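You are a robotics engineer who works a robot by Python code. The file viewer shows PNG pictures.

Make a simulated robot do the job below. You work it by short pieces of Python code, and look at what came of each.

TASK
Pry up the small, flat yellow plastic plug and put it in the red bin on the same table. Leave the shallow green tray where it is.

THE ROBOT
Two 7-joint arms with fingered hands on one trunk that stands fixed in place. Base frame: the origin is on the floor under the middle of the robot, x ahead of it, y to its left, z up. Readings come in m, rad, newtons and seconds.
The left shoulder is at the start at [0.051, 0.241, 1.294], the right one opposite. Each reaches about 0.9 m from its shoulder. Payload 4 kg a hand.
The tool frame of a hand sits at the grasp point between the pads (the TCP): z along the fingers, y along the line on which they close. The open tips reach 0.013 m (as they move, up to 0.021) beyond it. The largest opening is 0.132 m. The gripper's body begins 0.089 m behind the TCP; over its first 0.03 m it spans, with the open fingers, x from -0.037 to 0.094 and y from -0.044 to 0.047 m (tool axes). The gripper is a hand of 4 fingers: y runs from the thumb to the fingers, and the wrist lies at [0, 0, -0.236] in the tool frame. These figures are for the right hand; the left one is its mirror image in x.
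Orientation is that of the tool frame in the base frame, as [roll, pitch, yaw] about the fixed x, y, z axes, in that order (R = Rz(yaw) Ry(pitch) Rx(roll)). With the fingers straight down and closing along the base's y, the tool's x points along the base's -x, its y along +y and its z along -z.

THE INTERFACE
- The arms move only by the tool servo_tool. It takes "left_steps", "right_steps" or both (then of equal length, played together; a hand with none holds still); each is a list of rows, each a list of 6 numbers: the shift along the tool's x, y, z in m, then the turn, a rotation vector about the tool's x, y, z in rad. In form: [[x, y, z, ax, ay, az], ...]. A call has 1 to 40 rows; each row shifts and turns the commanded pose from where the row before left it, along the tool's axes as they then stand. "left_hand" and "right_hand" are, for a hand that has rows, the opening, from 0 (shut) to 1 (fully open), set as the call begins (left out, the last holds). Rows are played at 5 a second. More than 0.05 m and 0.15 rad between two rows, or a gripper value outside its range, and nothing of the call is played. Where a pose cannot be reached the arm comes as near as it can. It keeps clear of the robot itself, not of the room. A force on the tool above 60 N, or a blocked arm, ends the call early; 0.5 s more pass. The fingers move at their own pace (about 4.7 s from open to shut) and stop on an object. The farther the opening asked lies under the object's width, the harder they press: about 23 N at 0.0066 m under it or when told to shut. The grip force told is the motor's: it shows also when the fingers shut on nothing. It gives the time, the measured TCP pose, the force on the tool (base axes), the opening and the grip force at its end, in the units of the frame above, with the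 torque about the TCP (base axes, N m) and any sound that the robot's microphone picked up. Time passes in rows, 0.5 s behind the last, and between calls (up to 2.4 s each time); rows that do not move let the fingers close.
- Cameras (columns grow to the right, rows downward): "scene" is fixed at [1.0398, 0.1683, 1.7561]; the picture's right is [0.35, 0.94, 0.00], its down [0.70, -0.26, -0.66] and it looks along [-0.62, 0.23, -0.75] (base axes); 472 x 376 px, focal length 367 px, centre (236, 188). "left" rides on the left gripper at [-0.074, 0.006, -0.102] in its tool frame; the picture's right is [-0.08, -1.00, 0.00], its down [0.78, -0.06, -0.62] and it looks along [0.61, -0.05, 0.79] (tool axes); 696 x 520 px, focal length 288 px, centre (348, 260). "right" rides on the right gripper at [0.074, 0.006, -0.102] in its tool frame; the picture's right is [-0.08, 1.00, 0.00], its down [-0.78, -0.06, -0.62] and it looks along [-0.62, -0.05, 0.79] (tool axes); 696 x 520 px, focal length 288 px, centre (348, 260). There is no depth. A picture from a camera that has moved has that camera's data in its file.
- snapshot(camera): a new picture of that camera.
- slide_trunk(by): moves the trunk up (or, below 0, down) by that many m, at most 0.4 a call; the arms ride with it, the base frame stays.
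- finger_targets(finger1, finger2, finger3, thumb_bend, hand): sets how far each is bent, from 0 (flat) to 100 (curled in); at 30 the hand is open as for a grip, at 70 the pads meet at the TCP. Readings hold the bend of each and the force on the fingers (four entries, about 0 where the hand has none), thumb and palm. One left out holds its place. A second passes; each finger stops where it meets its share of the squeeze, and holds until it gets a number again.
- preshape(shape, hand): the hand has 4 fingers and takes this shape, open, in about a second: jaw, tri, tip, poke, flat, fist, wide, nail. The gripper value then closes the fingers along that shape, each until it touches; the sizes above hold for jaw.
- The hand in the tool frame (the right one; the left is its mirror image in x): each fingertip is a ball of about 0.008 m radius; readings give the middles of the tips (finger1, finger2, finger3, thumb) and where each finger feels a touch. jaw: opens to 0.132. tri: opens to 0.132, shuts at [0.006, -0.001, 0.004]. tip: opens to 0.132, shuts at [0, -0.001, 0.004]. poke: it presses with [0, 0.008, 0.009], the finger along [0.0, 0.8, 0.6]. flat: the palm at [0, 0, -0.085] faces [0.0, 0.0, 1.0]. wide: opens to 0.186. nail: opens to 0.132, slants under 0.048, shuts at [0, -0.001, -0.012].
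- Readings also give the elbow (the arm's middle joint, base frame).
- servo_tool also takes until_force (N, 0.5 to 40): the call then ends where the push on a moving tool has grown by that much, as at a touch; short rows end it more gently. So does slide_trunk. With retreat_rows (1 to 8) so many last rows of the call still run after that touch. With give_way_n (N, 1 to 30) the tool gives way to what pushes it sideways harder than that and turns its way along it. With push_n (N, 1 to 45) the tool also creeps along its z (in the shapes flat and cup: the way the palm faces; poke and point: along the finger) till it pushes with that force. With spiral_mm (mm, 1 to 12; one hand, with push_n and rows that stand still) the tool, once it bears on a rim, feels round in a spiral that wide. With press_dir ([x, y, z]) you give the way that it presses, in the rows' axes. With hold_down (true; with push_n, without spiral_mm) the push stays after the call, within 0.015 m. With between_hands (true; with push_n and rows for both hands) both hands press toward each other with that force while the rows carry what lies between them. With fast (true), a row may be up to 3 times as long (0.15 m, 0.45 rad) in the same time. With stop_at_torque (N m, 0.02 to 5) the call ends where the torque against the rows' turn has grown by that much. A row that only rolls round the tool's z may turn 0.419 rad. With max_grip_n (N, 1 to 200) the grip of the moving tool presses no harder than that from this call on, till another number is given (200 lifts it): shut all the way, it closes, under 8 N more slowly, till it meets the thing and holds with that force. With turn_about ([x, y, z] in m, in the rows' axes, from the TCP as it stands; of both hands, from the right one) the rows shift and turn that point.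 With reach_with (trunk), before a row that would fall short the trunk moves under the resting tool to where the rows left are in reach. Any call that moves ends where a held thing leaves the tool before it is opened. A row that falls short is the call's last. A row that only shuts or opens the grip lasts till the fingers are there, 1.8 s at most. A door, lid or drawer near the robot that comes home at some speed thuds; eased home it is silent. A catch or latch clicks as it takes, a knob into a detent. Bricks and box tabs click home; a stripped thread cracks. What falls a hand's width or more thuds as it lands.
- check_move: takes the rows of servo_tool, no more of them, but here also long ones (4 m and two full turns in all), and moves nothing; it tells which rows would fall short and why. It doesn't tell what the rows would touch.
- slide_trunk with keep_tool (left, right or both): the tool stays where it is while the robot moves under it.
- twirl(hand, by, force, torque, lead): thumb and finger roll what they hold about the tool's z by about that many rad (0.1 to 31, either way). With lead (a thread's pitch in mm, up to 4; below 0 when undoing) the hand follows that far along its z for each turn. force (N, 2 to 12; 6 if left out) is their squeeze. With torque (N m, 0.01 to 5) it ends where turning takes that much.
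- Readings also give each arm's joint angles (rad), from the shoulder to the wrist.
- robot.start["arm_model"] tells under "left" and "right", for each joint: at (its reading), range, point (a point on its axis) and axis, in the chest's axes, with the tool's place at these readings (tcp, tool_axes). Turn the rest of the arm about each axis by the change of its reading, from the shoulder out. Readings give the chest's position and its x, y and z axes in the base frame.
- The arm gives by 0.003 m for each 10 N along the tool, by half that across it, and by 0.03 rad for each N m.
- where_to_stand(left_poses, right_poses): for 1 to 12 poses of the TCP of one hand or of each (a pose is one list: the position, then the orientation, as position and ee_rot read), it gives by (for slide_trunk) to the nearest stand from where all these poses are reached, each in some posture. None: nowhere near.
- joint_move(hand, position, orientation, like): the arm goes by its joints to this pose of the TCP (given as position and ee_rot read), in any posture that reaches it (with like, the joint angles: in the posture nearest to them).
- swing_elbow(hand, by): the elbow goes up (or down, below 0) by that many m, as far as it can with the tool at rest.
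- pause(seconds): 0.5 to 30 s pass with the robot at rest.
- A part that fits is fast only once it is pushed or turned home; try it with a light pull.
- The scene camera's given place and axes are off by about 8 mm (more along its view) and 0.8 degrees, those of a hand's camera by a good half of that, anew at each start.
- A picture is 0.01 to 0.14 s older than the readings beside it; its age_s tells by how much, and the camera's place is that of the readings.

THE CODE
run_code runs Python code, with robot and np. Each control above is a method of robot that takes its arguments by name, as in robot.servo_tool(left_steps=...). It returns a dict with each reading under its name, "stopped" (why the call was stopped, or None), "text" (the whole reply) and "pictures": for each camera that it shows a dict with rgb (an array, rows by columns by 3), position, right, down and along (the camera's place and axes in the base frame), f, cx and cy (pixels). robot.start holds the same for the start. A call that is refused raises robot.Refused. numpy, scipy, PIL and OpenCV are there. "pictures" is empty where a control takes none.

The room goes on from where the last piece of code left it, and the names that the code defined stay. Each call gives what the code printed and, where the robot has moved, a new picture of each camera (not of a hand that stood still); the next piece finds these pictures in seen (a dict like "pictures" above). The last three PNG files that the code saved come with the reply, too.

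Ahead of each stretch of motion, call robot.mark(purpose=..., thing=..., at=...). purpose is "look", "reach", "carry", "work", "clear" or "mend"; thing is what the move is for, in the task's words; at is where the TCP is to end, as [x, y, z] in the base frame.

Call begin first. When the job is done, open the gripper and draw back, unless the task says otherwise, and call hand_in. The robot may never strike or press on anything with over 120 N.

Request:
begin()

```text
The code runs in /workdir/runs/start0.
time_s: 0.0
left_position: [0.3873, 0.513, 1.3178]
left_ee_rot: [3.141, 0.0, 3.141]
left_contact_force: [0.0, 0.9, -0.3]
left_ft_torque: [0.01, 0.02, 0.02]
left_gripper_width: 0.1317
left_grasp_force: 0.0
left_shape: jaw
left_bend: [30.0, 30.0, 30.0, 30.0]
left_finger forces: [0.0, 0.0, 0.0, 0.1, 0.0, 0.1]
left_fingertips: [[-0.0232, 0.074, 0.0055], [0.0001, 0.0743, 0.0045], [0.0231, 0.0743, 0.0045], [0.0, -0.076, 0.0034]]
left_joint angles: [2.646, -0.082, -1.054, 1.597, 0.478, -1.374, 0.483]
left_elbow: [0.2281, 0.242, 1.5906]
right_position: [0.3835, 0.0724, 1.3354]
right_ee_rot: [3.139, 0.0, -3.141]
right_contact_force: [0.3, 0.5, 0.2]
right_ft_torque: [0.0, 0.02, 0.01]
right_gripper_width: 0.132
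right_grasp_force: 0.1
right_shape: jaw
right_bend: [30.0, 30.0, 30.0, 30.0]
right_finger forces: [0.1, 0.1, 0.0, 0.0, 0.0, 0.0]
right_fingertips: [[0.023, 0.074, 0.0052], [0.0001, 0.0748, 0.0047], [-0.0228, 0.0734, 0.0053], [0.0002, -0.0755, 0.004]]
right_joint angles: [2.601, -0.005, 1.147, 1.452, -0.492, -1.454, -0.422]
right_elbow: [0.2381, -0.212, 1.5797]
trunk travel left (down, up): [-0.305, 0.046]
chest position: [0.031, 0.0001, 1.294]
chest axes: [[1.0, 0.0, -0.0026], [0.0, 1.0, 0.0], [0.0026, 0.0, 1.0]]
at 0 s; pictures: scene, right, left
```

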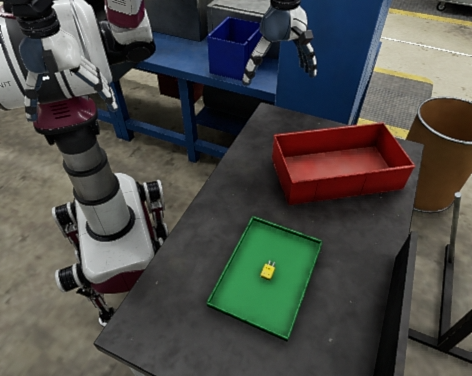

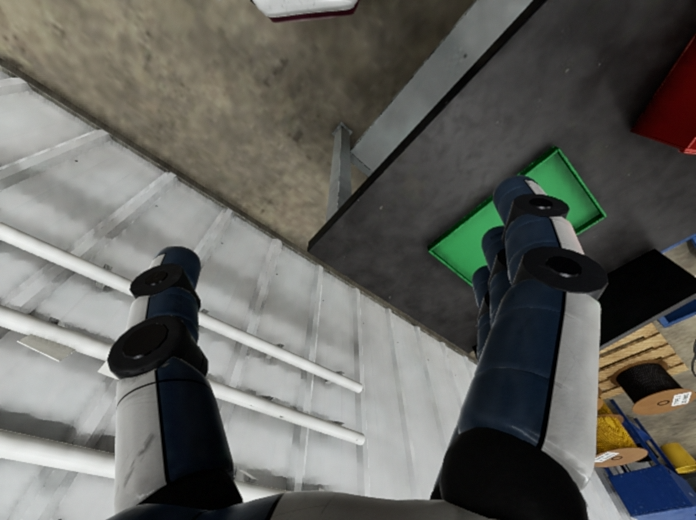

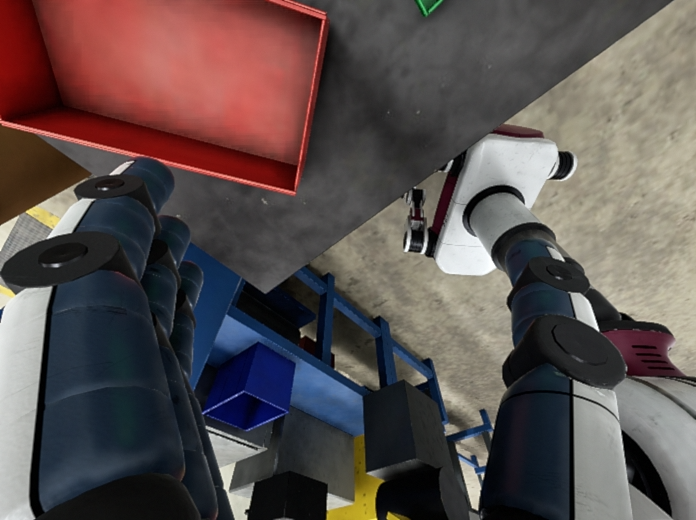

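```python
from PIL import Image
import cv2
S=robot.start
print(S.keys())
P=S['pictures']
for k,v in P.items():
    print(k,{a:(b if a!='rgb' else b.shape) for a,b in v.items()})
print(S['arm_model'])
im=Image.fromarray(P['scene']['rgb'])
im.crop((238,245,298,295)).resize((1080,900),Image.BICUBIC).save('a.png')
im.resize((1416,1128),Image.BICUBIC).save('b.png')
```

```text
dict_keys(['stopped', 'text', 'time_s', 'left_position', 'left_ee_rot', 'left_contact_force', 'left_ft_torque', 'left_gripper_width', 'left_grasp_force', 'left_shape', 'left_bend', 'left_finger forces', 'left_fingertips', 'left_joint angles', 'left_elbow', 'right_position', 'right_ee_rot', 'right_contact_force', 'right_ft_torque', 'right_gripper_width', 'right_grasp_force', 'right_shape', 'right_bend', 'right_finger forces', 'right_fingertips', 'right_joint angles', 'right_elbow', 'trunk travel left (down, up)', 'chest position', 'chest axes', 'pictures', 'arm_model'])
scene {'position': array([1.0398, 0.1683, 1.7561]), 'right': array([0.3485, 0.9373, 0.    ]), 'down': array([ 0.7033, -0.2615, -0.6611]), 'along': array([-0.6196,  0.2304, -0.7503]), 'f': 366.6, 'cx': 236.0, 'cy': 188.0, 'age_s': 0.027, 'rgb': (376, 472, 3)}
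right {'position': array([0.3093, 0.0786, 1.4375]), 'right': array([7.800e-02, 9.969e-01, 1.000e-04]), 'down': array([ 0.7846, -0.0614,  0.6169]), 'along': array([ 0.6151, -0.048 , -0.787 ]), 'f': 288.5, 'cx': 348.0, 'cy': 260.0, 'age_s': 0.027, 'rgb': (520, 696, 3)}
left {'position': array([0.4607, 0.5179, 1.4205]), 'right': array([ 7.630e-02, -9.971e-01, -2.000e-04]), 'down': array([-0.7852, -0.0602,  0.6163]), 'along': array([-0.6145, -0.0468, -0.7876]), 'f': 288.5, 'cx': 348.0, 'cy': 260.0, 'age_s': 0.047, 'rgb': (520, 696, 3)}
{'left': {'at': [2.64627, -0.08255, -1.05435, 1.59715, 0.47787, -1.37323, 0.48311], 'range': [[-1.15192, 2.96706], [-0.40143, 2.56563], [-2.56563, 2.56563], [0.03491, 2.51327], [-2.86234, 2.86234], [-2.00713, 2.00713], [-3.00197, 3.00197]], 'point': [[0.02, 0.1702, 0.0], [0.02, 0.2412, 0.0], [0.0688, 0.2327, 0.0903], [0.1968, 0.2393, 0.2957], [0.2578, 0.3255, 0.3025], [0.356, 0.5126, 0.2605], [0.3562, 0.5126, 0.2055]], 'axis': [[0.0, -1.0, 0.0], [-0.8798, 0.0, 0.4753], [-0.4737, 0.0824, -0.8768], [-0.7457, 0.4921, 0.4491], [-0.4559, -0.8685, 0.1948], [0.8856, -0.4644, 0.0022], [-0.0026, -0.0003, 1.0]], 'slides': [False, False, False, False, False, False, False], 'tcp': [0.3567, 0.5127, 0.0242], 'tool_axes': [[-1.0, -0.0002, -0.0026], [-0.0002, 1.0, 0.0003], [0.0026, 0.0003, -1.0]]}, 'right': {'at': [2.60037, -0.00593, 1.14581, 1.45246, -0.49236, -1.45403, -0.42289], 'range': [[-1.15192, 2.96706], [-0.40143, 2.56563], [-2.56563, 2.56563], [0.03491, 2.51327], [-2.86234, 2.86234], [-2.00713, 2.00713], [-3.00197, 3.00197]], 'point': [[0.02, -0.1702, 0.0], [0.02, -0.2412, 0.0], [0.073, -0.2406, 0.0882], [0.2075, -0.2114, 0.2875], [0.2632, -0.1227, 0.3026], [0.3513, 0.0723, 0.278], [0.3515, 0.0724, 0.223]], 'axis': [[0.0, -1.0, 0.0], [0.8571, 0.0, -0.5152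], [0.5152, 0.006, 0.8571], [-0.7821, 0.4123, 0.4672], [0.4089, 0.9054, -0.1144], [0.9115, -0.4113, 0.0027], [0.0034, 0.0009, -1.0]], 'slides': [False, False, False, False, False, False, False], 'tcp': [0.3521, 0.0725, 0.0416], 'tool_axes': [[-1.0, 0.001, -0.0034], [0.001, 1.0, 0.0009], [0.0034, 0.0009, -1.0]]}}
at 0 s; pictures: a.png, b.png
```

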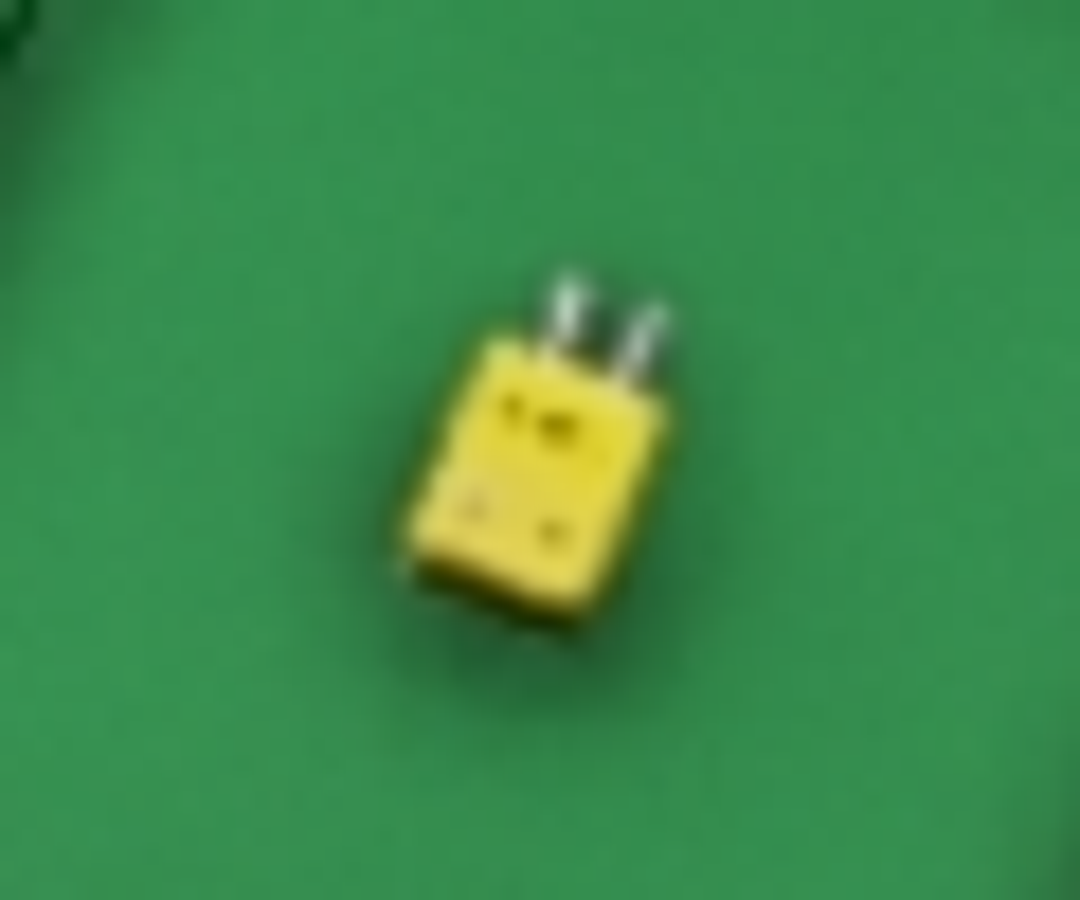

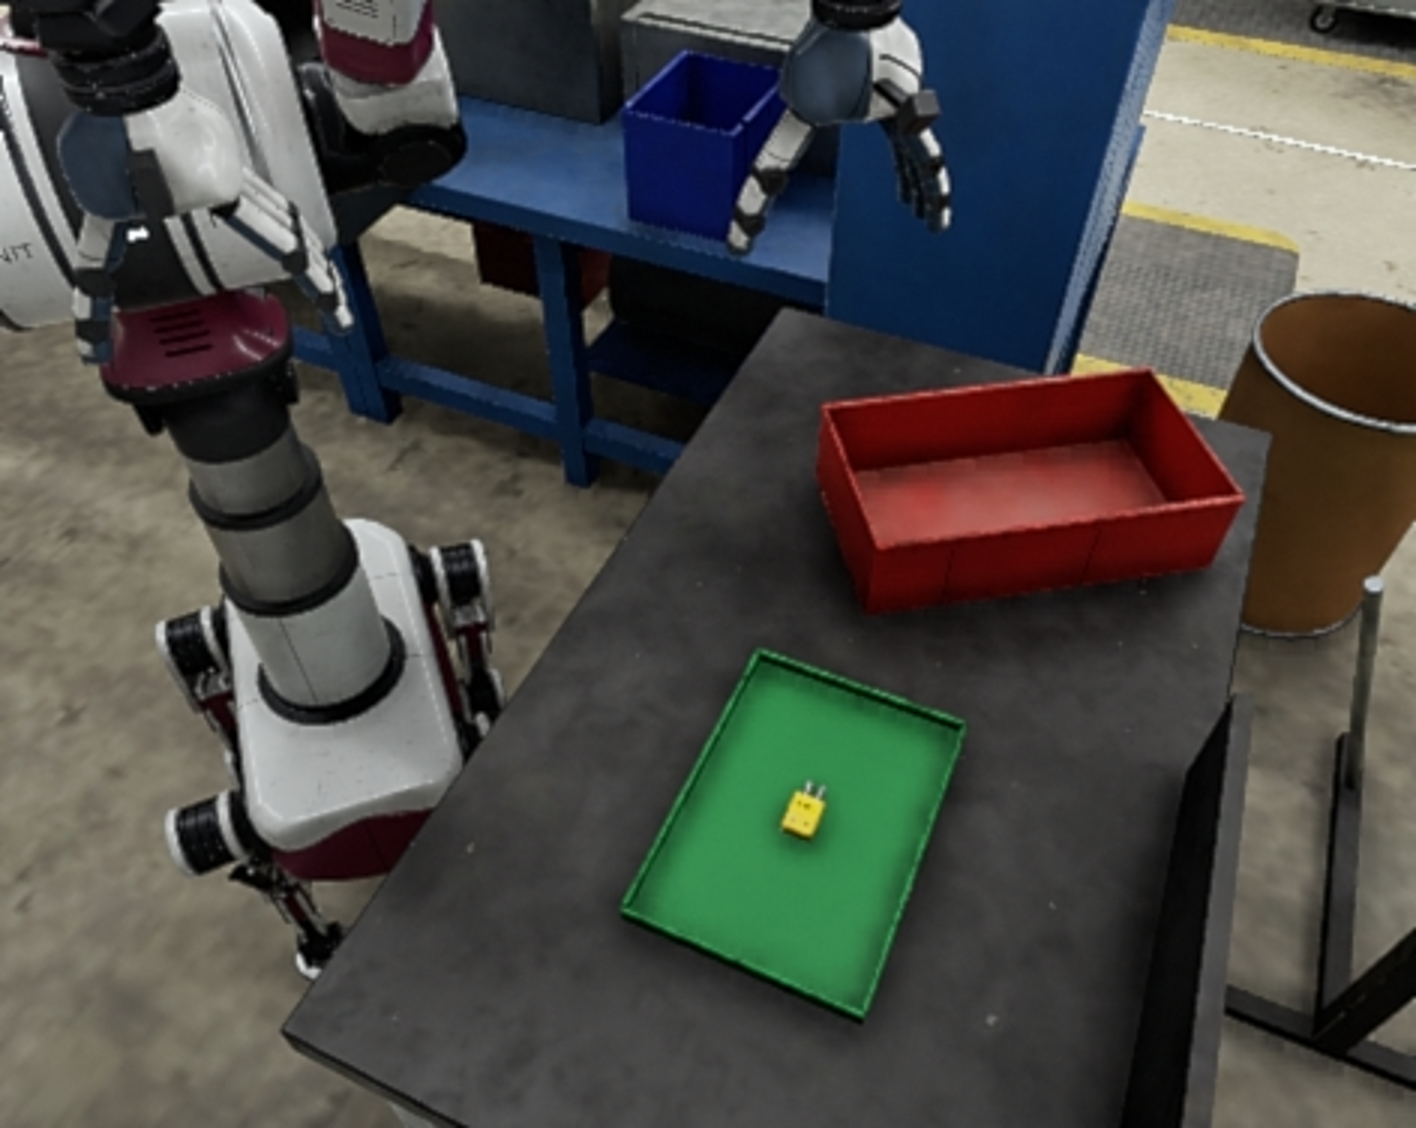

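```python
def ray(p,u,v):
    d=p['along']+p['right']*(u-p['cx'])/p['f']+p['down']*(v-p['cy'])/p['f']
    return np.array(p['position']),d/np.linalg.norm(d)
def tri(obs):
    A=np.zeros((3,3));b=np.zeros(3);rs=[]
    for p,u,v in obs:
        o,d=ray(p,u,v);M=np.eye(3)-np.outer(d,d);A+=M;b+=M@o;rs.append((o,M))
    x=np.linalg.solve(A,b)
    return x.round(4),[round(np.linalg.norm(M@(x-o)),4) for o,M in rs]
def onz(p,u,v,z):
    o,d=ray(p,u,v);return o+d*(z-o[2])/d[2]
def proj(p,x):
    d=np.array(x)-p['position'];zz=d@p['along']
    return np.array([p['cx']+p['f']*(d@p['right'])/zz,p['cy']+p['f']*(d@p['down'])/zz])
def crop(p,box,s,name):
    Image.fromarray(p['rgb']).crop(box).resize(((box[2]-box[0])*s,(box[3]-box[1])*s),Image.BICUBIC).save(name)
sc,rc,lc=P['scene'],P['right'],P['left']
print('table corner',tri([(sc,94.5,343.5),(rc,308,246)]))
print('table corner 2',tri([(sc,260.7,102.7),(lc,265,293)]))
print('tray A',tri([(sc,207.7,303.3),(rc,429,250)]))
print('tray B',tri([(sc,253,216.7),(rc,558,147),(lc,426,16)]))
print('tray C',tri([(sc,321.7,240.7),(rc,607,216)]))
print('bin a',tri([(sc,274,135.3),(lc,295,194)]))
print('bin b',tri([(sc,292,183.3),(lc,327,14)]))
print('bin c',tri([(sc,383,123.3),(lc,1,123)]))
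crop(rc,(400,100,696,330),4,'a.png')
```

```text
table corner (array([ 0.6687, -0.0334,  0.9179]), [np.float64(0.0045), np.float64(0.0045)])
table corner 2 (array([-0.1088,  0.7023,  0.8561]), [np.float64(0.0019), np.float64(0.0019)])
tray A (array([0.6809, 0.227 , 0.9445]), [np.float64(0.0056), np.float64(0.0056)])
tray B (array([0.4855, 0.4213, 0.9418]), [np.float64(0.0043), np.float64(0.0038), np.float64(0.001)])
tray C (array([0.6238, 0.5589, 0.9477]), [np.float64(0.0032), np.float64(0.0032)])
bin a (array([0.2628, 0.5835, 1.0119]), [np.float64(0.0006), np.float64(0.0006)])
bin b (array([0.4749, 0.5399, 1.0271]), [np.float64(0.0013), np.float64(0.0013)])
bin c (array([0.3445, 0.9251, 1.0348]), [np.float64(0.0099), np.float64(0.0099)])
at 0 s; pictures: a.png
```

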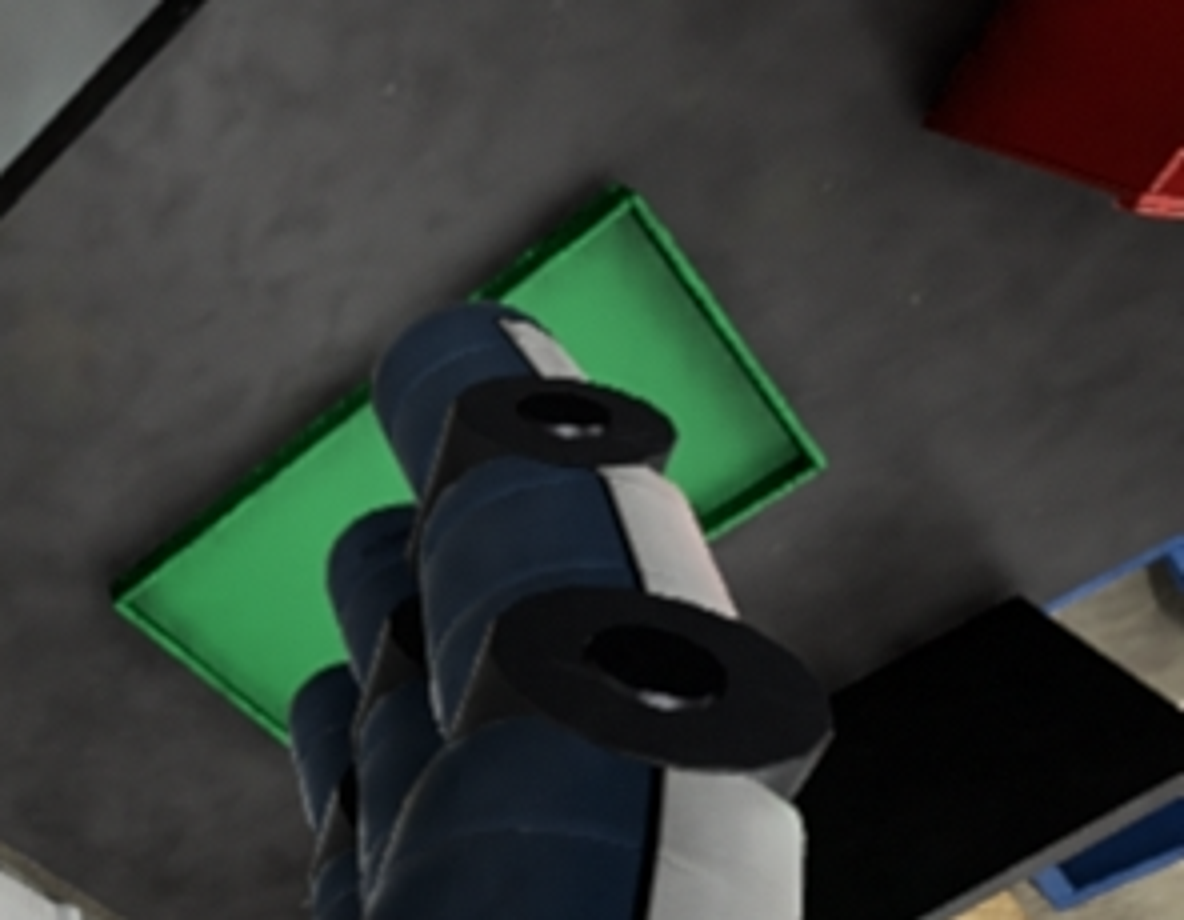

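```python
from scipy.spatial.transform import Rotation as Rot
cs=[(490,335),(668,400),(590,605),(405,540)]
for z in (0.93,0.94):
    pts=np.array([onz(sc,238+u/18,245+v/18,z) for u,v in cs])
    print(z,pts.round(4),pts.mean(0))
    print([np.linalg.norm(pts[i]-pts[(i+1)%4]).round(4) for i in range(4)])
    ax=(pts[0]+pts[1]-pts[2]-pts[3]);print('long',np.degrees(np.arctan2(ax[1],ax[0])))
    ax=(pts[1]+pts[2]-pts[0]-pts[3]);print('short',np.degrees(np.arctan2(ax[1],ax[0])))
print('pins',onz(sc,238+575/18,245+270/18,0.937),onz(sc,238+655/18,245+300/18,0.937))
binc=np.array([onz(sc,u,v,1.025) for u,v in [(274,135.3),(292,183.3),(414.7,165.7),(383,123.3)]]);print(binc,binc.mean(0))
print('tray',[onz(sc,u,v,0.945).round(3) for u,v in [(207.7,303.3),(253,216.7),(321.7,240.7),(288,338)]])
print('panel',[onz(sc,u,v,0.925).round(3) for u,v in [(395,258),(374,375)]], tri([(sc,395,258),(rc,654,249)]))
def Rdown(yawdeg):  # tool y direction angle in base
    a=np.radians(yawdeg);y=np.array([np.cos(a),np.sin(a),0]);z=np.array([0,0,-1.]);return np.column_stack([np.cross(y,z),y,z])
def rpy(R): return Rot.from_matrix(R).as_euler('xyz')
for yd in (45,225):
    print(yd,robot.where_to_stand(left_poses=[[0.65,0.39,0.93,*rpy(Rdown(yd))],[0.65,0.39,1.05,*rpy(Rdown(yd))],[0.41,0.72,0.98,*rpy(Rdown(yd+30))],[0.41,0.72,1.1,*rpy(Rdown(yd+30))]])['text'])
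```

```text
0.93 [[0.6235 0.4023 0.93  ]
 [0.6417 0.4216 0.93  ]
 [0.6667 0.3986 0.93  ]
 [0.6488 0.3786 0.93  ]] [0.64516665 0.40028719 0.93      ]
[np.float64(0.0265), np.float64(0.034), np.float64(0.0268), np.float64(0.0346)]
long 137.04619892623518
short 47.43909751373331
0.94 [[0.6286 0.3995 0.94  ]
 [0.6465 0.4186 0.94  ]
 [0.6712 0.3958 0.94  ]
 [0.6535 0.3761 0.94  ]] [0.64994371 0.39747897 0.94      ]
[np.float64(0.0262), np.float64(0.0336), np.float64(0.0265), np.float64(0.0342)]
long 137.0461989262352
short 47.439097513733394
pins [0.62174945 0.41569281 0.937     ] [0.63005631 0.42428746 0.937     ]
[[0.27599419 0.57570696 1.025     ]
 [0.47273661 0.53978069 1.025     ]
 [0.53272079 0.89230617 1.025     ]
 [0.3429042  0.92105406 1.025     ]] [0.40608895 0.73221197 1.025     ]
tray [array([0.68 , 0.232, 0.945]), array([0.485, 0.425, 0.945]), array([0.62 , 0.564, 0.945]), array([0.815, 0.372, 0.945])]
panel [array([0.723, 0.725, 0.925]), array([0.941, 0.512, 0.925])] (array([0.7274, 0.7166, 0.9309]), [np.float64(0.0038), np.float64(0.0038)])
45 by: -0.2
225 by: -0.2
at 0 s; pictures: scene
```

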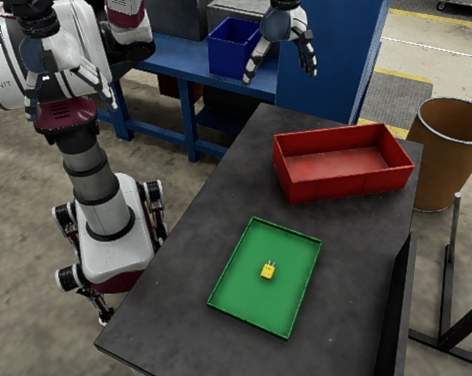

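```python
last=S
def pose(r=None):
    r=r or last
    return np.array(r['left_position']),Rot.from_euler('xyz',r['left_ee_rot']).as_matrix()
def rows_from(p0,R0,poses):
    rows=[]
    for p,R in poses:
        rows.append([*(R0.T@(p-p0)),*Rot.from_matrix(R0.T@R).as_rotvec()]);p0,R0=p,R
    return [[float(x) for x in r] for r in rows]
def seg(p0,R0,p1,R1,step=0.035,rstep=0.11,n=None):
    p0=np.array(p0,float);p1=np.array(p1,float)
    rv=Rot.from_matrix(R0.T@R1).as_rotvec()
    n=n or int(max(1,np.ceil(np.linalg.norm(p1-p0)/step),np.ceil(np.linalg.norm(rv)/rstep)))
    return [(p0+(p1-p0)*i/n,R0@Rot.from_rotvec(rv*i/n).as_matrix()) for i in range(1,n+1)]
p0,R0=pose()
Rg=Rdown(47.2)
way=[(np.array([0.649,0.397,1.02]),Rg),(np.array([0.649,0.397,0.92]),Rg),(np.array([0.649,0.397,1.0]),Rg),(np.array([0.56,0.5,1.09]),Rg),(np.array([0.40,0.70,1.09]),Rdown(80)),(np.array([0.40,0.70,0.94]),Rdown(80))]
print(robot.check_move(left_steps=rows_from(p0,R0,way))['text'])
for p,R in way: print(p,robot.where_to_stand(left_poses=[[*p,*rpy(R)]])['text'])
```

```text
every row is in reach
left fingertips at the last pose, as now bent (base frame): [[0.435, 0.769, 0.935], [0.413, 0.773, 0.935], [0.39, 0.776, 0.935], [0.387, 0.625, 0.936]]
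[0.649 0.397 1.02 ] by: -0.2
[0.649 0.397 0.92 ] by: -0.2
[0.649 0.397 1.   ] by: -0.2
[0.56 0.5  1.09] by: -0.2
[0.4  0.7  1.09] by: 0.0
[0.4  0.7  0.94] by: -0.2
at 0 s; pictures: scene
```

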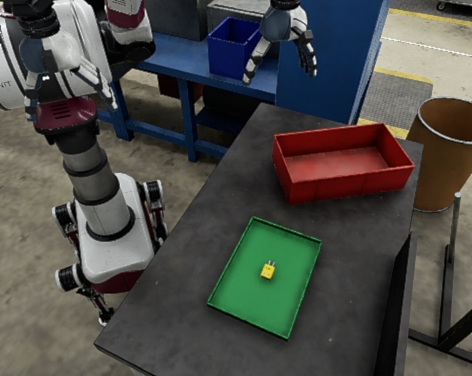

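```python
print(robot.check_move(left_steps=rows_from(p0,R0,[(np.array([0.662,0.405,1.02]),Rg),(np.array([0.662,0.405,0.905]),Rg)]))['text'])
hover=np.array([0.649,0.397,1.005])
robot.mark(purpose='reach',thing='yellow plastic plug',at=hover.tolist())
last=robot.preshape(shape='nail',hand='left')
p0,R0=pose()
def bez(ctrl,R0,R1,n,rfrac=1.0):
    from math import comb
    ctrl=np.array(ctrl,float);k=len(ctrl)-1
    ts=np.linspace(0,1,400)
    C=sum(comb(k,i)*(ts**i*(1-ts)**(k-i))[:,None]*ctrl[i] for i in range(k+1))
    L=np.r_[0,np.cumsum(np.linalg.norm(np.diff(C,axis=0),axis=1))];L/=L[-1]
    rv=Rot.from_matrix(R0.T@R1).as_rotvec();out=[]
    for i in range(1,n+1):
        t=i/n;s=0.7*(3*t*t-2*t**3)+0.3*t
        out.append((np.array([np.interp(s,L,C[:,j]) for j in range(3)]),R0@Rot.from_rotvec(rv*min(1,s/rfrac)).as_matrix()))
    return out
path=bez([p0,[0.63,0.405,1.19],hover],R0,Rg,18,0.95)
last=robot.servo_tool(left_steps=rows_from(p0,R0,path),left_hand=0.038/0.132)
print(last['text'])
```

```text
every row is in reach
left fingertips at the last pose, as now bent (base frame): [[0.729, 0.444, 0.9], [0.712, 0.459, 0.9], [0.696, 0.475, 0.9], [0.611, 0.349, 0.901]]
time_s: 5.0
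left_position: [0.6489, 0.3971, 1.0044]
left_ee_rot: [-3.14, 0.002, 2.398]
left_contact_force: [0.5, 0.0, -0.4]
left_ft_torque: [-0.02, 0.01, 0.01]
left_gripper_width: 0.0377
left_grasp_force: 0.1
left_shape: nail
left_bend: [2.0, 63.0, 2.0, 45.0]
left_finger forces: [0.0, 0.1, 0.0, 0.1, 0.1, 0.1]
left_fingertips: [[-0.0233, 0.1015, -0.0109], [0.0001, 0.0274, -0.011], [0.0234, 0.102, -0.011], [0.0002, -0.0289, -0.0142]]
left_joint angles: [1.859, 0.028, -0.569, 0.904, 0.618, -1.087, 0.305]
left_elbow: [0.3877, 0.2668, 1.367]
right_position: [0.3836, 0.0726, 1.3354]
right_ee_rot: [3.139, 0.0, -3.141]
right_contact_force: [0.1, 0.4, 0.0]
right_ft_torque: [0.02, -0.03, 0.03]
right_gripper_width: 0.132
right_grasp_force: 0.1
right_shape: jaw
right_bend: [30.0, 30.0, 30.0, 30.0]
right_finger forces: [0.0, 0.1, 0.1, 0.0, 0.0, 0.0]
right_fingertips: [[0.023, 0.074, 0.0052], [0.0001, 0.0748, 0.0047], [-0.0228, 0.0734, 0.0053], [0.0002, -0.0755, 0.004]]
right_joint angles: [2.601, -0.005, 1.147, 1.452, -0.492, -1.454, -0.422]
right_elbow: [0.2381, -0.212, 1.5797]
left joints allow a turn about the tool's z of: [3.665, -2.793]
trunk travel left (down, up): [-0.305, 0.046]
chest position: [0.031, 0.0002, 1.2938]
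chest axes: [[1.0, 0.0, -0.0027], [0.0, 1.0, -0.0001], [0.0027, 0.0001, 1.0]]
at 5 s; pictures: scene, left
```

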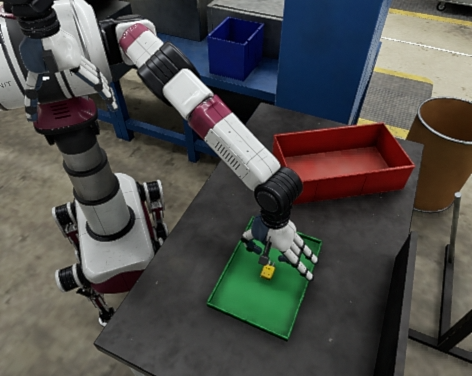

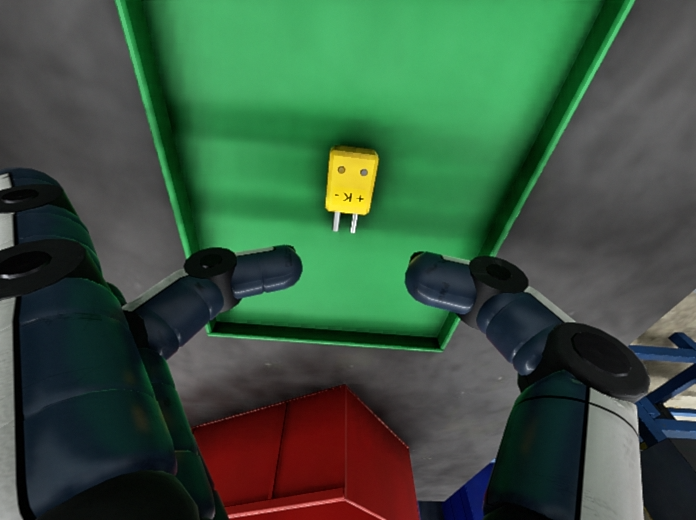

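```python
L1=seen['left'];S1=seen['scene']
print({a:b for a,b in L1.items() if a!='rgb'})
crop(L1,(300,130,410,245),9,'a.png')
crop(L1,(170,220,520,380),4,'b.png')
crop(S1,(195,195,335,345),7,'c.png')
```

```text
{'position': array([0.7069, 0.3515, 1.1059]), 'right': array([-0.6179, -0.7863,  0.0018]), 'down': array([-0.6198,  0.4885,  0.6142]), 'along': array([-0.4838,  0.3784, -0.7891]), 'f': 288.5, 'cx': 348.0, 'cy': 260.0, 'age_s': 0.028}
at 5 s; pictures: a.png, b.png, c.png
```

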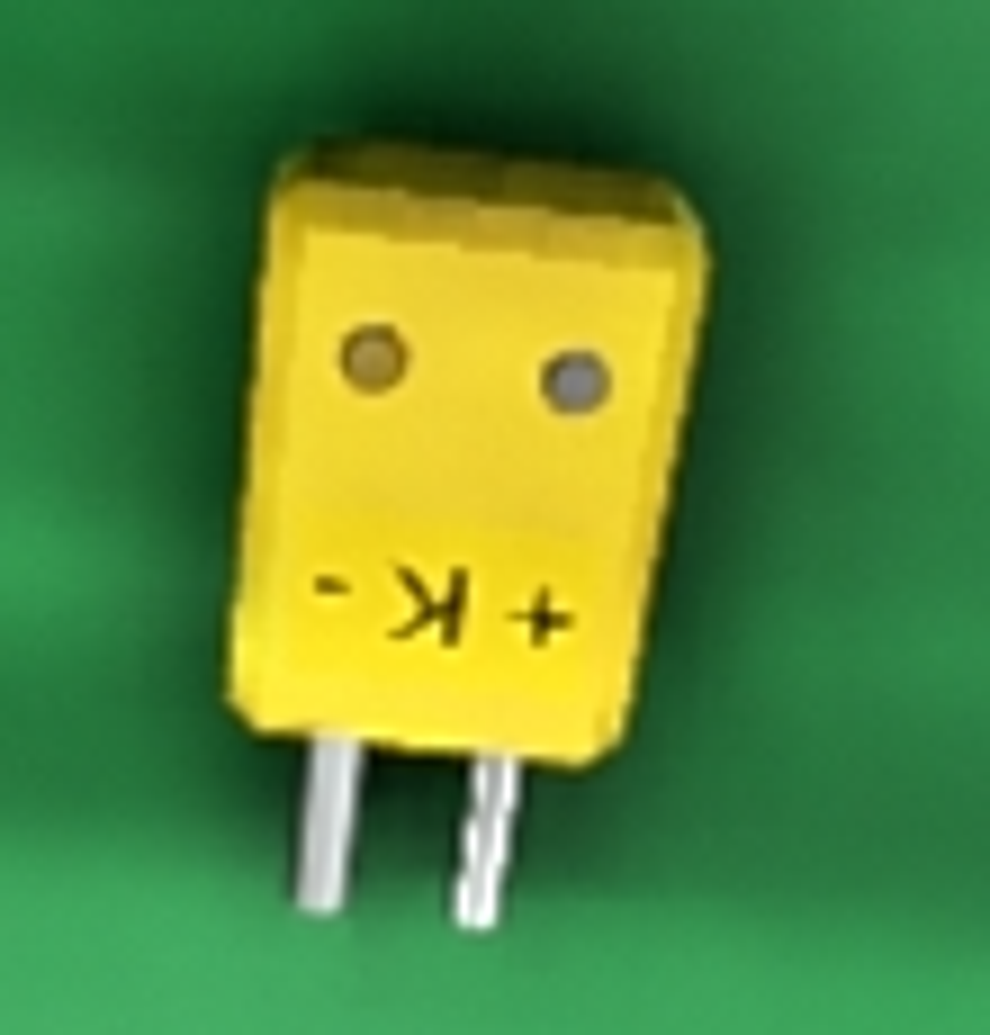

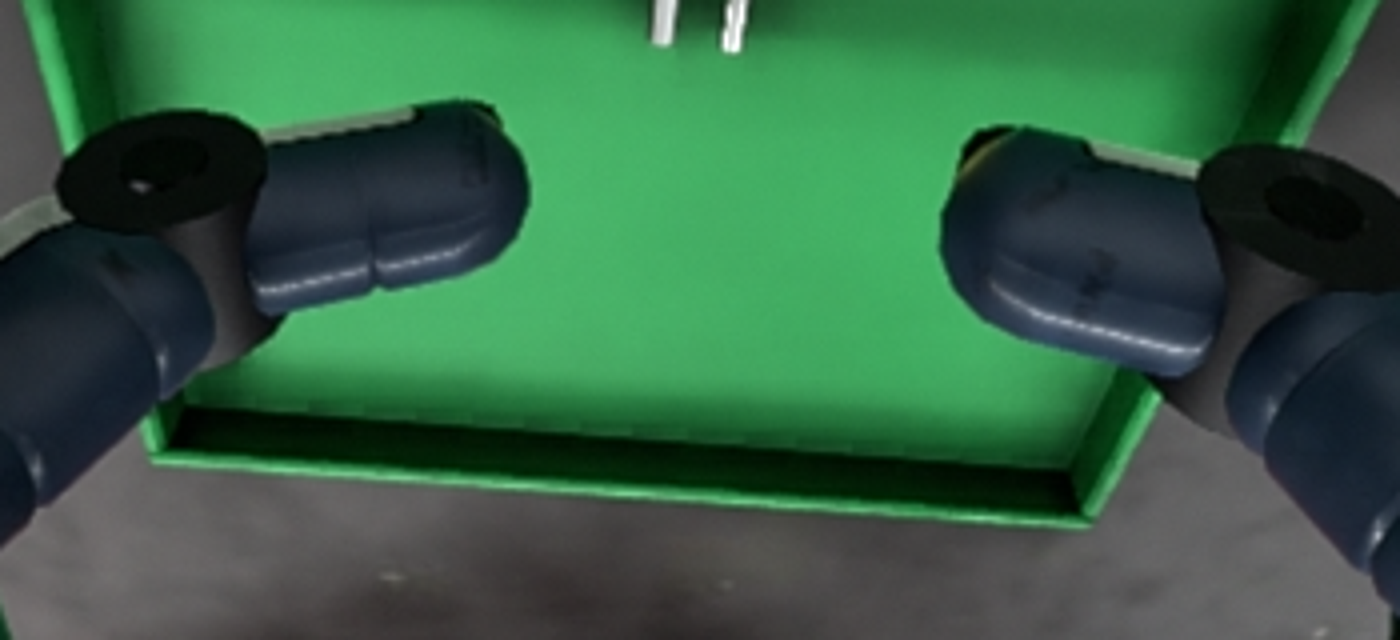

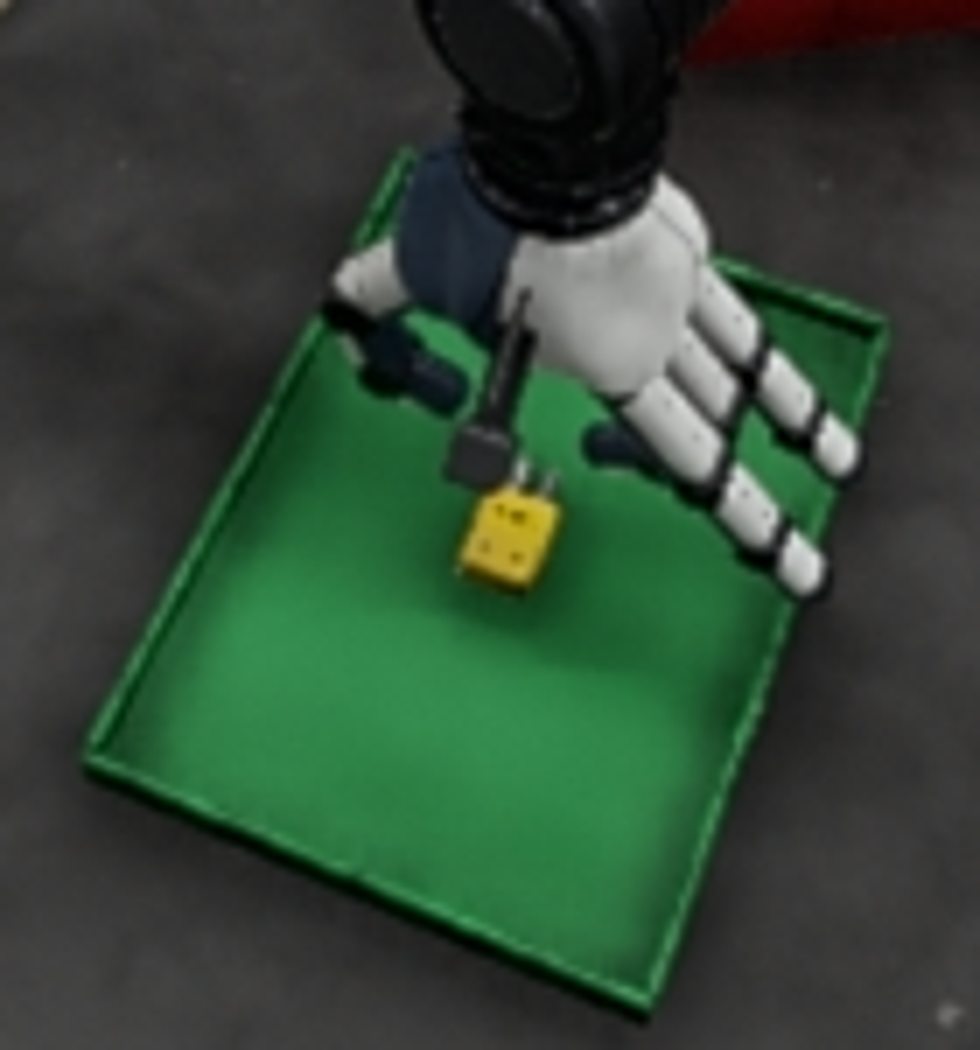

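```python
from scipy.optimize import least_squares
pT,RT=pose()
def toolpose(r,h): return np.array(r[h+'_position']),Rot.from_euler('xyz',r[h+'_ee_rot']).as_matrix()
views={'sc':(sc,0,np.eye(3)),'rc':(rc,1,toolpose(S,'right')[1]),'lc':(lc,2,toolpose(S,'left')[1]),'L1':(L1,2,RT)}
obs={'B':{'sc':(252.5,216),'rc':(558.75,148.25),'lc':(426,16),'L1':(443,351.5)},
'C':{'sc':(322,240.7),'rc':(607,216.25),'L1':(207.5,335.5)},
'A':{'sc':(207,303.5),'rc':(428.3,251)},
'bt':{'sc':(292,183.3),'lc':(327,14),'L1':(345,497),'rc':(683.7,153)},
'bb':{'sc':(289,204),'L1':(345,384),'rc':(630.5,131.3)},
'ba':{'sc':(274,135.3),'lc':(295,194)},
'tc':{'sc':(94.5,343.5),'rc':(308,250)},
's1':{'sc':(238+472/18,245+503/18),'L1':(300+373/9,130+358/9)},
's2':{'sc':(238+551/18,245+531/18),'L1':(300+576/9,130+381/9)},
'K':{'sc':(238+557/18,245+427/18),'L1':(300+440/9,130+607/9)}}
ft=np.array(last['left_fingertips']);FT=pT+ft@RT.T
known=[('L1',FT[1],(283,267),3),('L1',FT[3],(430,278),3),('sc',FT[0],(195+805/7,195+570/7),1.2),('sc',FT[2],(195+840/7,195+455/7),1.2),('sc',FT[1],(195+603/7,195+443/7),1.2),('sc',FT[3],(195+445/7,195+392/7),1.2)]
for k,x,uv,s in known: print(k,proj(views[k][0],x).round(1),np.round(uv,1))
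def adj(view,e):
    p,i,Rt=view;dp=Rt@e[6*i:6*i+3];dR=Rot.from_rotvec(Rt@e[6*i+3:6*i+6]).as_matrix()
    q=dict(p);q['position']=p['position']+dp
    for a in('right','down','along'):q[a]=dR@p[a]
    return q
def solve():
    names=list(obs)
    x0=np.r_[np.zeros(18),np.concatenate([tri([(views[k][0],*uv) for k,uv in obs[n].items()])[0] for n in names])]
    sig=np.r_[[.006]*3,[.01]*3,[.003]*3,[.006]*3,[.003]*3,[.006]*3]
    def res(x):
        V={k:adj(v,x[:18]) for k,v in views.items()};r=list(x[:18]/sig)
        for j,n in enumerate(names):
            for k,uv in obs[n].items(): r+=list((proj(V[k],x[18+3*j:21+3*j])-uv)/(0.7 if k=='sc' else 1.0))
        for k,X,uv,s in known: r+=list((proj(V[k],X)-uv)/s)
        return np.array(r)
    o=least_squares(res,x0,loss='soft_l1',x_scale=0.01)
    print('rms',np.sqrt(np.mean(o.fun**2)),o.x[:18].round(4))
    return {k:adj(v,o.x[:18]) for k,v in views.items()},{n:o.x[18+3*j:21+3*j] for j,n in enumerate(names)},o.x[:18]
V,X,E=solve()
for n in X: print(n,X[n].round(4),'tool',(RT.T@(X[n]-pT)).round(4))
# inner floor corners
for n,top,bot in (('C',(170+165/4,220+452/4),(170+186/4,220+408/4)),('B',(170+1083/4,220+514/4),(170+1068/4,220+470/4))):
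    t=onz(V['L1'],*top,X[n][2])
    zs=np.arange(0.9,0.96,0.0005);d=[np.linalg.norm(onz(V['L1'],*bot,z)[:2]-t[:2]) for z in zs];print(n,'floor',zs[np.argmin(d)],min(d))
for uv in [(118,0),(128,0),(186,256),(633,0),(495,255)]:
    print(uv,(RT.T@(onz(V['L1'],*uv,X['C'][2])-pT)).round(4))
```

```text
L1 [279.2 262.7] [283 267]
L1 [419.3 276.3] [430 278]
sc [309.8 278.4] [310.  276.4]
sc [315.3 261.2] [315. 260.]
sc [281.  258.7] [281.1 258.3]
sc [258.1 249.9] [258.6 251. ]
rms 1.087167608832223 [ 0.0041 -0.0028  0.0054 -0.0032  0.0042 -0.0081  0.0002  0.0032 -0.001
 -0.008  -0.0015 -0.0017  0.0019  0.0024  0.0038  0.0051 -0.0037  0.0025]
B [0.4851 0.4231 0.9523] tool [ 0.1382 -0.0917  0.052 ]
C [0.6257 0.5639 0.952 ] tool [0.1301 0.1071 0.052 ]
A [0.6808 0.2277 0.9512] tool [-0.138  -0.103   0.0536]
bt [0.4749 0.5406 1.0339] tool [ 0.2252 -0.0122 -0.03  ]
bb [0.4721 0.543  0.9348] tool [ 0.2291 -0.0122  0.0691]
ba [0.2704 0.5823 1.0226] tool [ 0.4039 -0.12   -0.0188]
tc [ 0.6712 -0.0294  0.9322] tool [-0.305  -0.2987  0.0732]
s1 [0.6728 0.3841 0.9799] tool [-0.0264  0.0066  0.0246]
s2 [0.648  0.3873 0.9267] tool [-0.0059 -0.0077  0.0777]
K [0.6489 0.3986 0.9489] tool [0.0012 0.0012 0.0555]
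C floor 0.9404999999999956 0.00021779903778057356
B floor 0.9404999999999956 0.00037525680963875933
(118, 0) [-0.0762  0.0965  0.0524]
(128, 0) [-0.0765  0.0927  0.0525]
(186, 256) [0.0481 0.1033 0.0522]
(633, 0) [-0.0913 -0.1028  0.0528]
(495, 255) [ 0.0333 -0.0969  0.0525]
at 5 s; pictures: none, as the robot has not moved
```

```python
def c9(u,v): return (300+u/9,130+v/9)
top=[c9(305,230),c9(675,270),c9(597,762),c9(262,728)]
for z in (0.946,0.951,0.956):
    pts=np.array([onz(V['L1'],*uv,z) for uv in top]);c=pts.mean(0)
    print(z,c.round(4),(RT.T@(c-pT)).round(4),[np.linalg.norm(pts[i]-pts[(i+1)%4]).round(4) for i in range(4)])
    sd=np.array([onz(V['L1'],*c9(*uv),z-0.002) for uv in [(270,205),(226,700),(711,260),(626,738)]])
    print('  sides',((sd-pT)@RT).round(4).tolist())
    t=onz(V['L1'],*c9(490,203),z-0.002)
    zs=np.arange(0.92,0.96,0.0002);d=[np.linalg.norm(onz(V['L1'],*c9(494,155),zz)[:2]-t[:2]) for zz in zs];print('  side face height',z-0.002-zs[np.argmin(d)])
# clearance of spare finger vs. rim's outer top edge
def clear(off,al,op,rimh=0.012,rimy=0.1017):
    a=np.radians(al);M=np.array([[np.cos(a),-np.sin(a)],[np.sin(a),np.cos(a)]])
    f=lambda y,z:M@np.array([y,-z-0.012])
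    th=f(-op/2-0.010,-0.0142);fi=f(op/2+0.0085,-0.011)
    floor=min(th[1]-0.0112,fi[1]-0.008)
    A=f(0.102,-0.011)+[off,-floor];B=f(0.037,-0.082)+[off,-floor]
    q=np.array([rimy,rimh]);t=np.clip((q-A)@(B-A)/((B-A)@(B-A)),0,1)
    return np.linalg.norm(A+t*(B-A)-q)-0.0085
for off in (0,0.004,0.006,0.008,0.012,0.016,0.02):
    print(off,[round(1000*clear(off,al,0.046),1) for al in (0,2,3,4,5,6,7,8)])
crop(L1,(250,230,460,320),7,'a.png')
r=robot.snapshot(camera='right');R1=r['pictures']['right']
```

```text
0.946 [0.6521 0.3944 0.946 ] [-0.0041  0.0003  0.0584] [np.float64(0.0222), np.float64(0.0334), np.float64(0.0227), np.float64(0.0332)]
  sides [[-0.0218, 0.013, 0.0604], [0.0112, 0.0148, 0.0604], [-0.0204, -0.0137, 0.0605], [0.0122, -0.0125, 0.0604]]
  side face height 0.009400000000001518
0.951 [0.6539 0.3931 0.951 ] [-0.0063  0.0006  0.0534] [np.float64(0.0215), np.float64(0.0323), np.float64(0.022), np.float64(0.0322)]
  sides [[-0.0234, 0.0129, 0.0554], [0.0086, 0.0146, 0.0554], [-0.0221, -0.013, 0.0555], [0.0095, -0.0118, 0.0554]]
  side face height 0.009000000000002117
0.956 [0.6557 0.3919 0.956 ] [-0.0084  0.0008  0.0484] [np.float64(0.0208), np.float64(0.0313), np.float64(0.0213), np.float64(0.0311)]
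  sides [[-0.0249, 0.0127, 0.0504], [0.006, 0.0144, 0.0504], [-0.0237, -0.0123, 0.0505], [0.0068, -0.0112, 0.0504]]
  side face height 0.008800000000002695
0 [np.float64(-6.0), np.float64(-7.7), np.float64(-5.4), np.float64(-3.1), np.float64(-0.7), np.float64(1.6), np.float64(4.0), np.float64(6.3)]
0.004 [np.float64(-8.0), np.float64(-5.0), np.float64(-3.4), np.float64(-1.7), np.float64(0.2), np.float64(2.3), np.float64(4.5), np.float64(6.7)]
0.006 [np.float64(-6.6), np.float64(-3.5), np.float64(-2.0), np.float64(-0.4), np.float64(1.3), np.float64(3.2), np.float64(5.2), np.float64(7.3)]
0.008 [np.float64(-5.1), np.float64(-2.1), np.float64(-0.6), np.float64(1.0), np.float64(2.6), np.float64(4.3), np.float64(6.1), np.float64(8.1)]
0.012 [np.float64(-2.1), np.float64(0.8), np.float64(2.3), np.float64(3.8), np.float64(5.3), np.float64(6.9), np.float64(8.6), np.float64(10.2)]
0.016 [np.float64(0.8), np.float64(3.6), np.float64(5.1), np.float64(6.5), np.float64(8.0), np.float64(9.6), np.float64(11.2), np.float64(12.8)]
0.02 [np.float64(3.8), np.float64(6.5), np.float64(7.9), np.float64(9.3), np.float64(10.8), np.float64(12.2), np.float64(13.8), np.float64(15.3)]
at 5 s; pictures: a.png
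```

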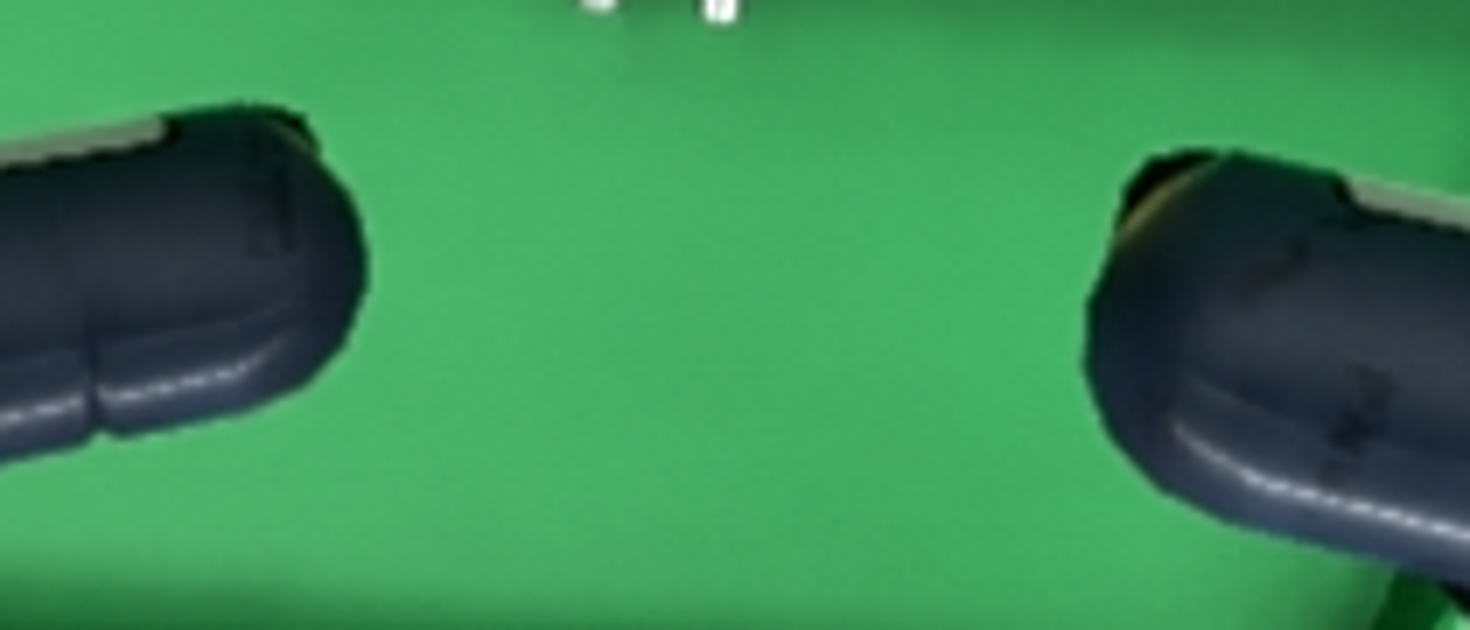

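```python
Rflat=Rdown(44.9);Rg=Rflat@Rot.from_rotvec([np.radians(-5),0,0]).as_matrix()
ex,ey=Rflat[:,0],Rflat[:,1]
plug=np.array([0.6533,0.3936,0.951])
mid_t=np.array([0,-0.0005,-0.012])
cmd=path[-1]
def tcp_for(mid,R): return np.array(mid)-R@mid_t
m=plug+0.004*ey+0.001*ex;m[2]=0.972
tgt=tcp_for(m,Rg)
robot.mark(purpose='reach',thing='yellow plastic plug',at=tgt.round(4).tolist())
p0,R0=pose()
path=bez([p0,tgt],R0,Rg,5)
last=robot.servo_tool(left_steps=rows_from(p0,R0,path),left_hand=0.042/0.132)
def show(r): print('\n'.join(l for l in r['text'].split('\n') if not l.startswith(('right','chest','trunk'))))
show(last);print(tgt,rpy(Rg))
```

```text
time_s: 6.4
left_position: [0.6561, 0.3989, 0.9609]
left_ee_rot: [3.053, -0.003, 2.349]
left_contact_force: [-0.8, 0.1, -0.2]
left_ft_torque: [0.0, -0.01, -0.01]
left_gripper_width: 0.0409
left_grasp_force: 0.1
left_shape: nail
left_bend: [2.0, 61.0, 2.0, 42.0]
left_finger forces: [0.1, 0.0, 0.0, 0.0, 0.0, 0.0]
left_fingertips: [[-0.0233, 0.1015, -0.0109], [0.0002, 0.0293, -0.0105], [0.0234, 0.102, -0.011], [-0.0003, -0.0315, -0.0122]]
left_joint angles: [1.801, 0.002, -0.553, 0.944, 0.62, -0.916, 0.267]
left_elbow: [0.3922, 0.261, 1.3484]
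left joints allow a turn about the tool's z of: [3.84, -2.793]
[0.65652114 0.39822167 0.96008924] [3.05432619e+00 2.22044605e-16 2.35444916e+00]
at 6 s; pictures: scene, left
```

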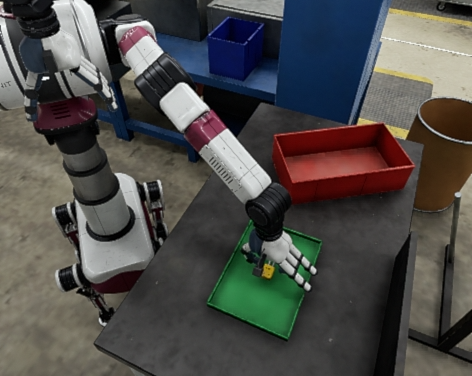

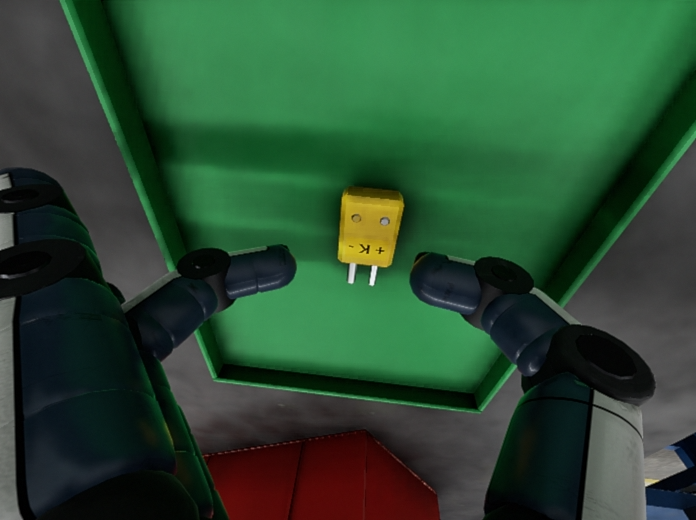

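```python
L2=seen['left'];S2=seen['scene'];pT2,RT2=pose();r2=last
crop(L2,(315,178,425,293),9,'a.png')
crop(L2,(190,340,510,430),5,'b.png')
crop(S2,(235,225,325,305),12,'c.png')
```

```text
at 6 s; pictures: a.png, b.png, c.png
```

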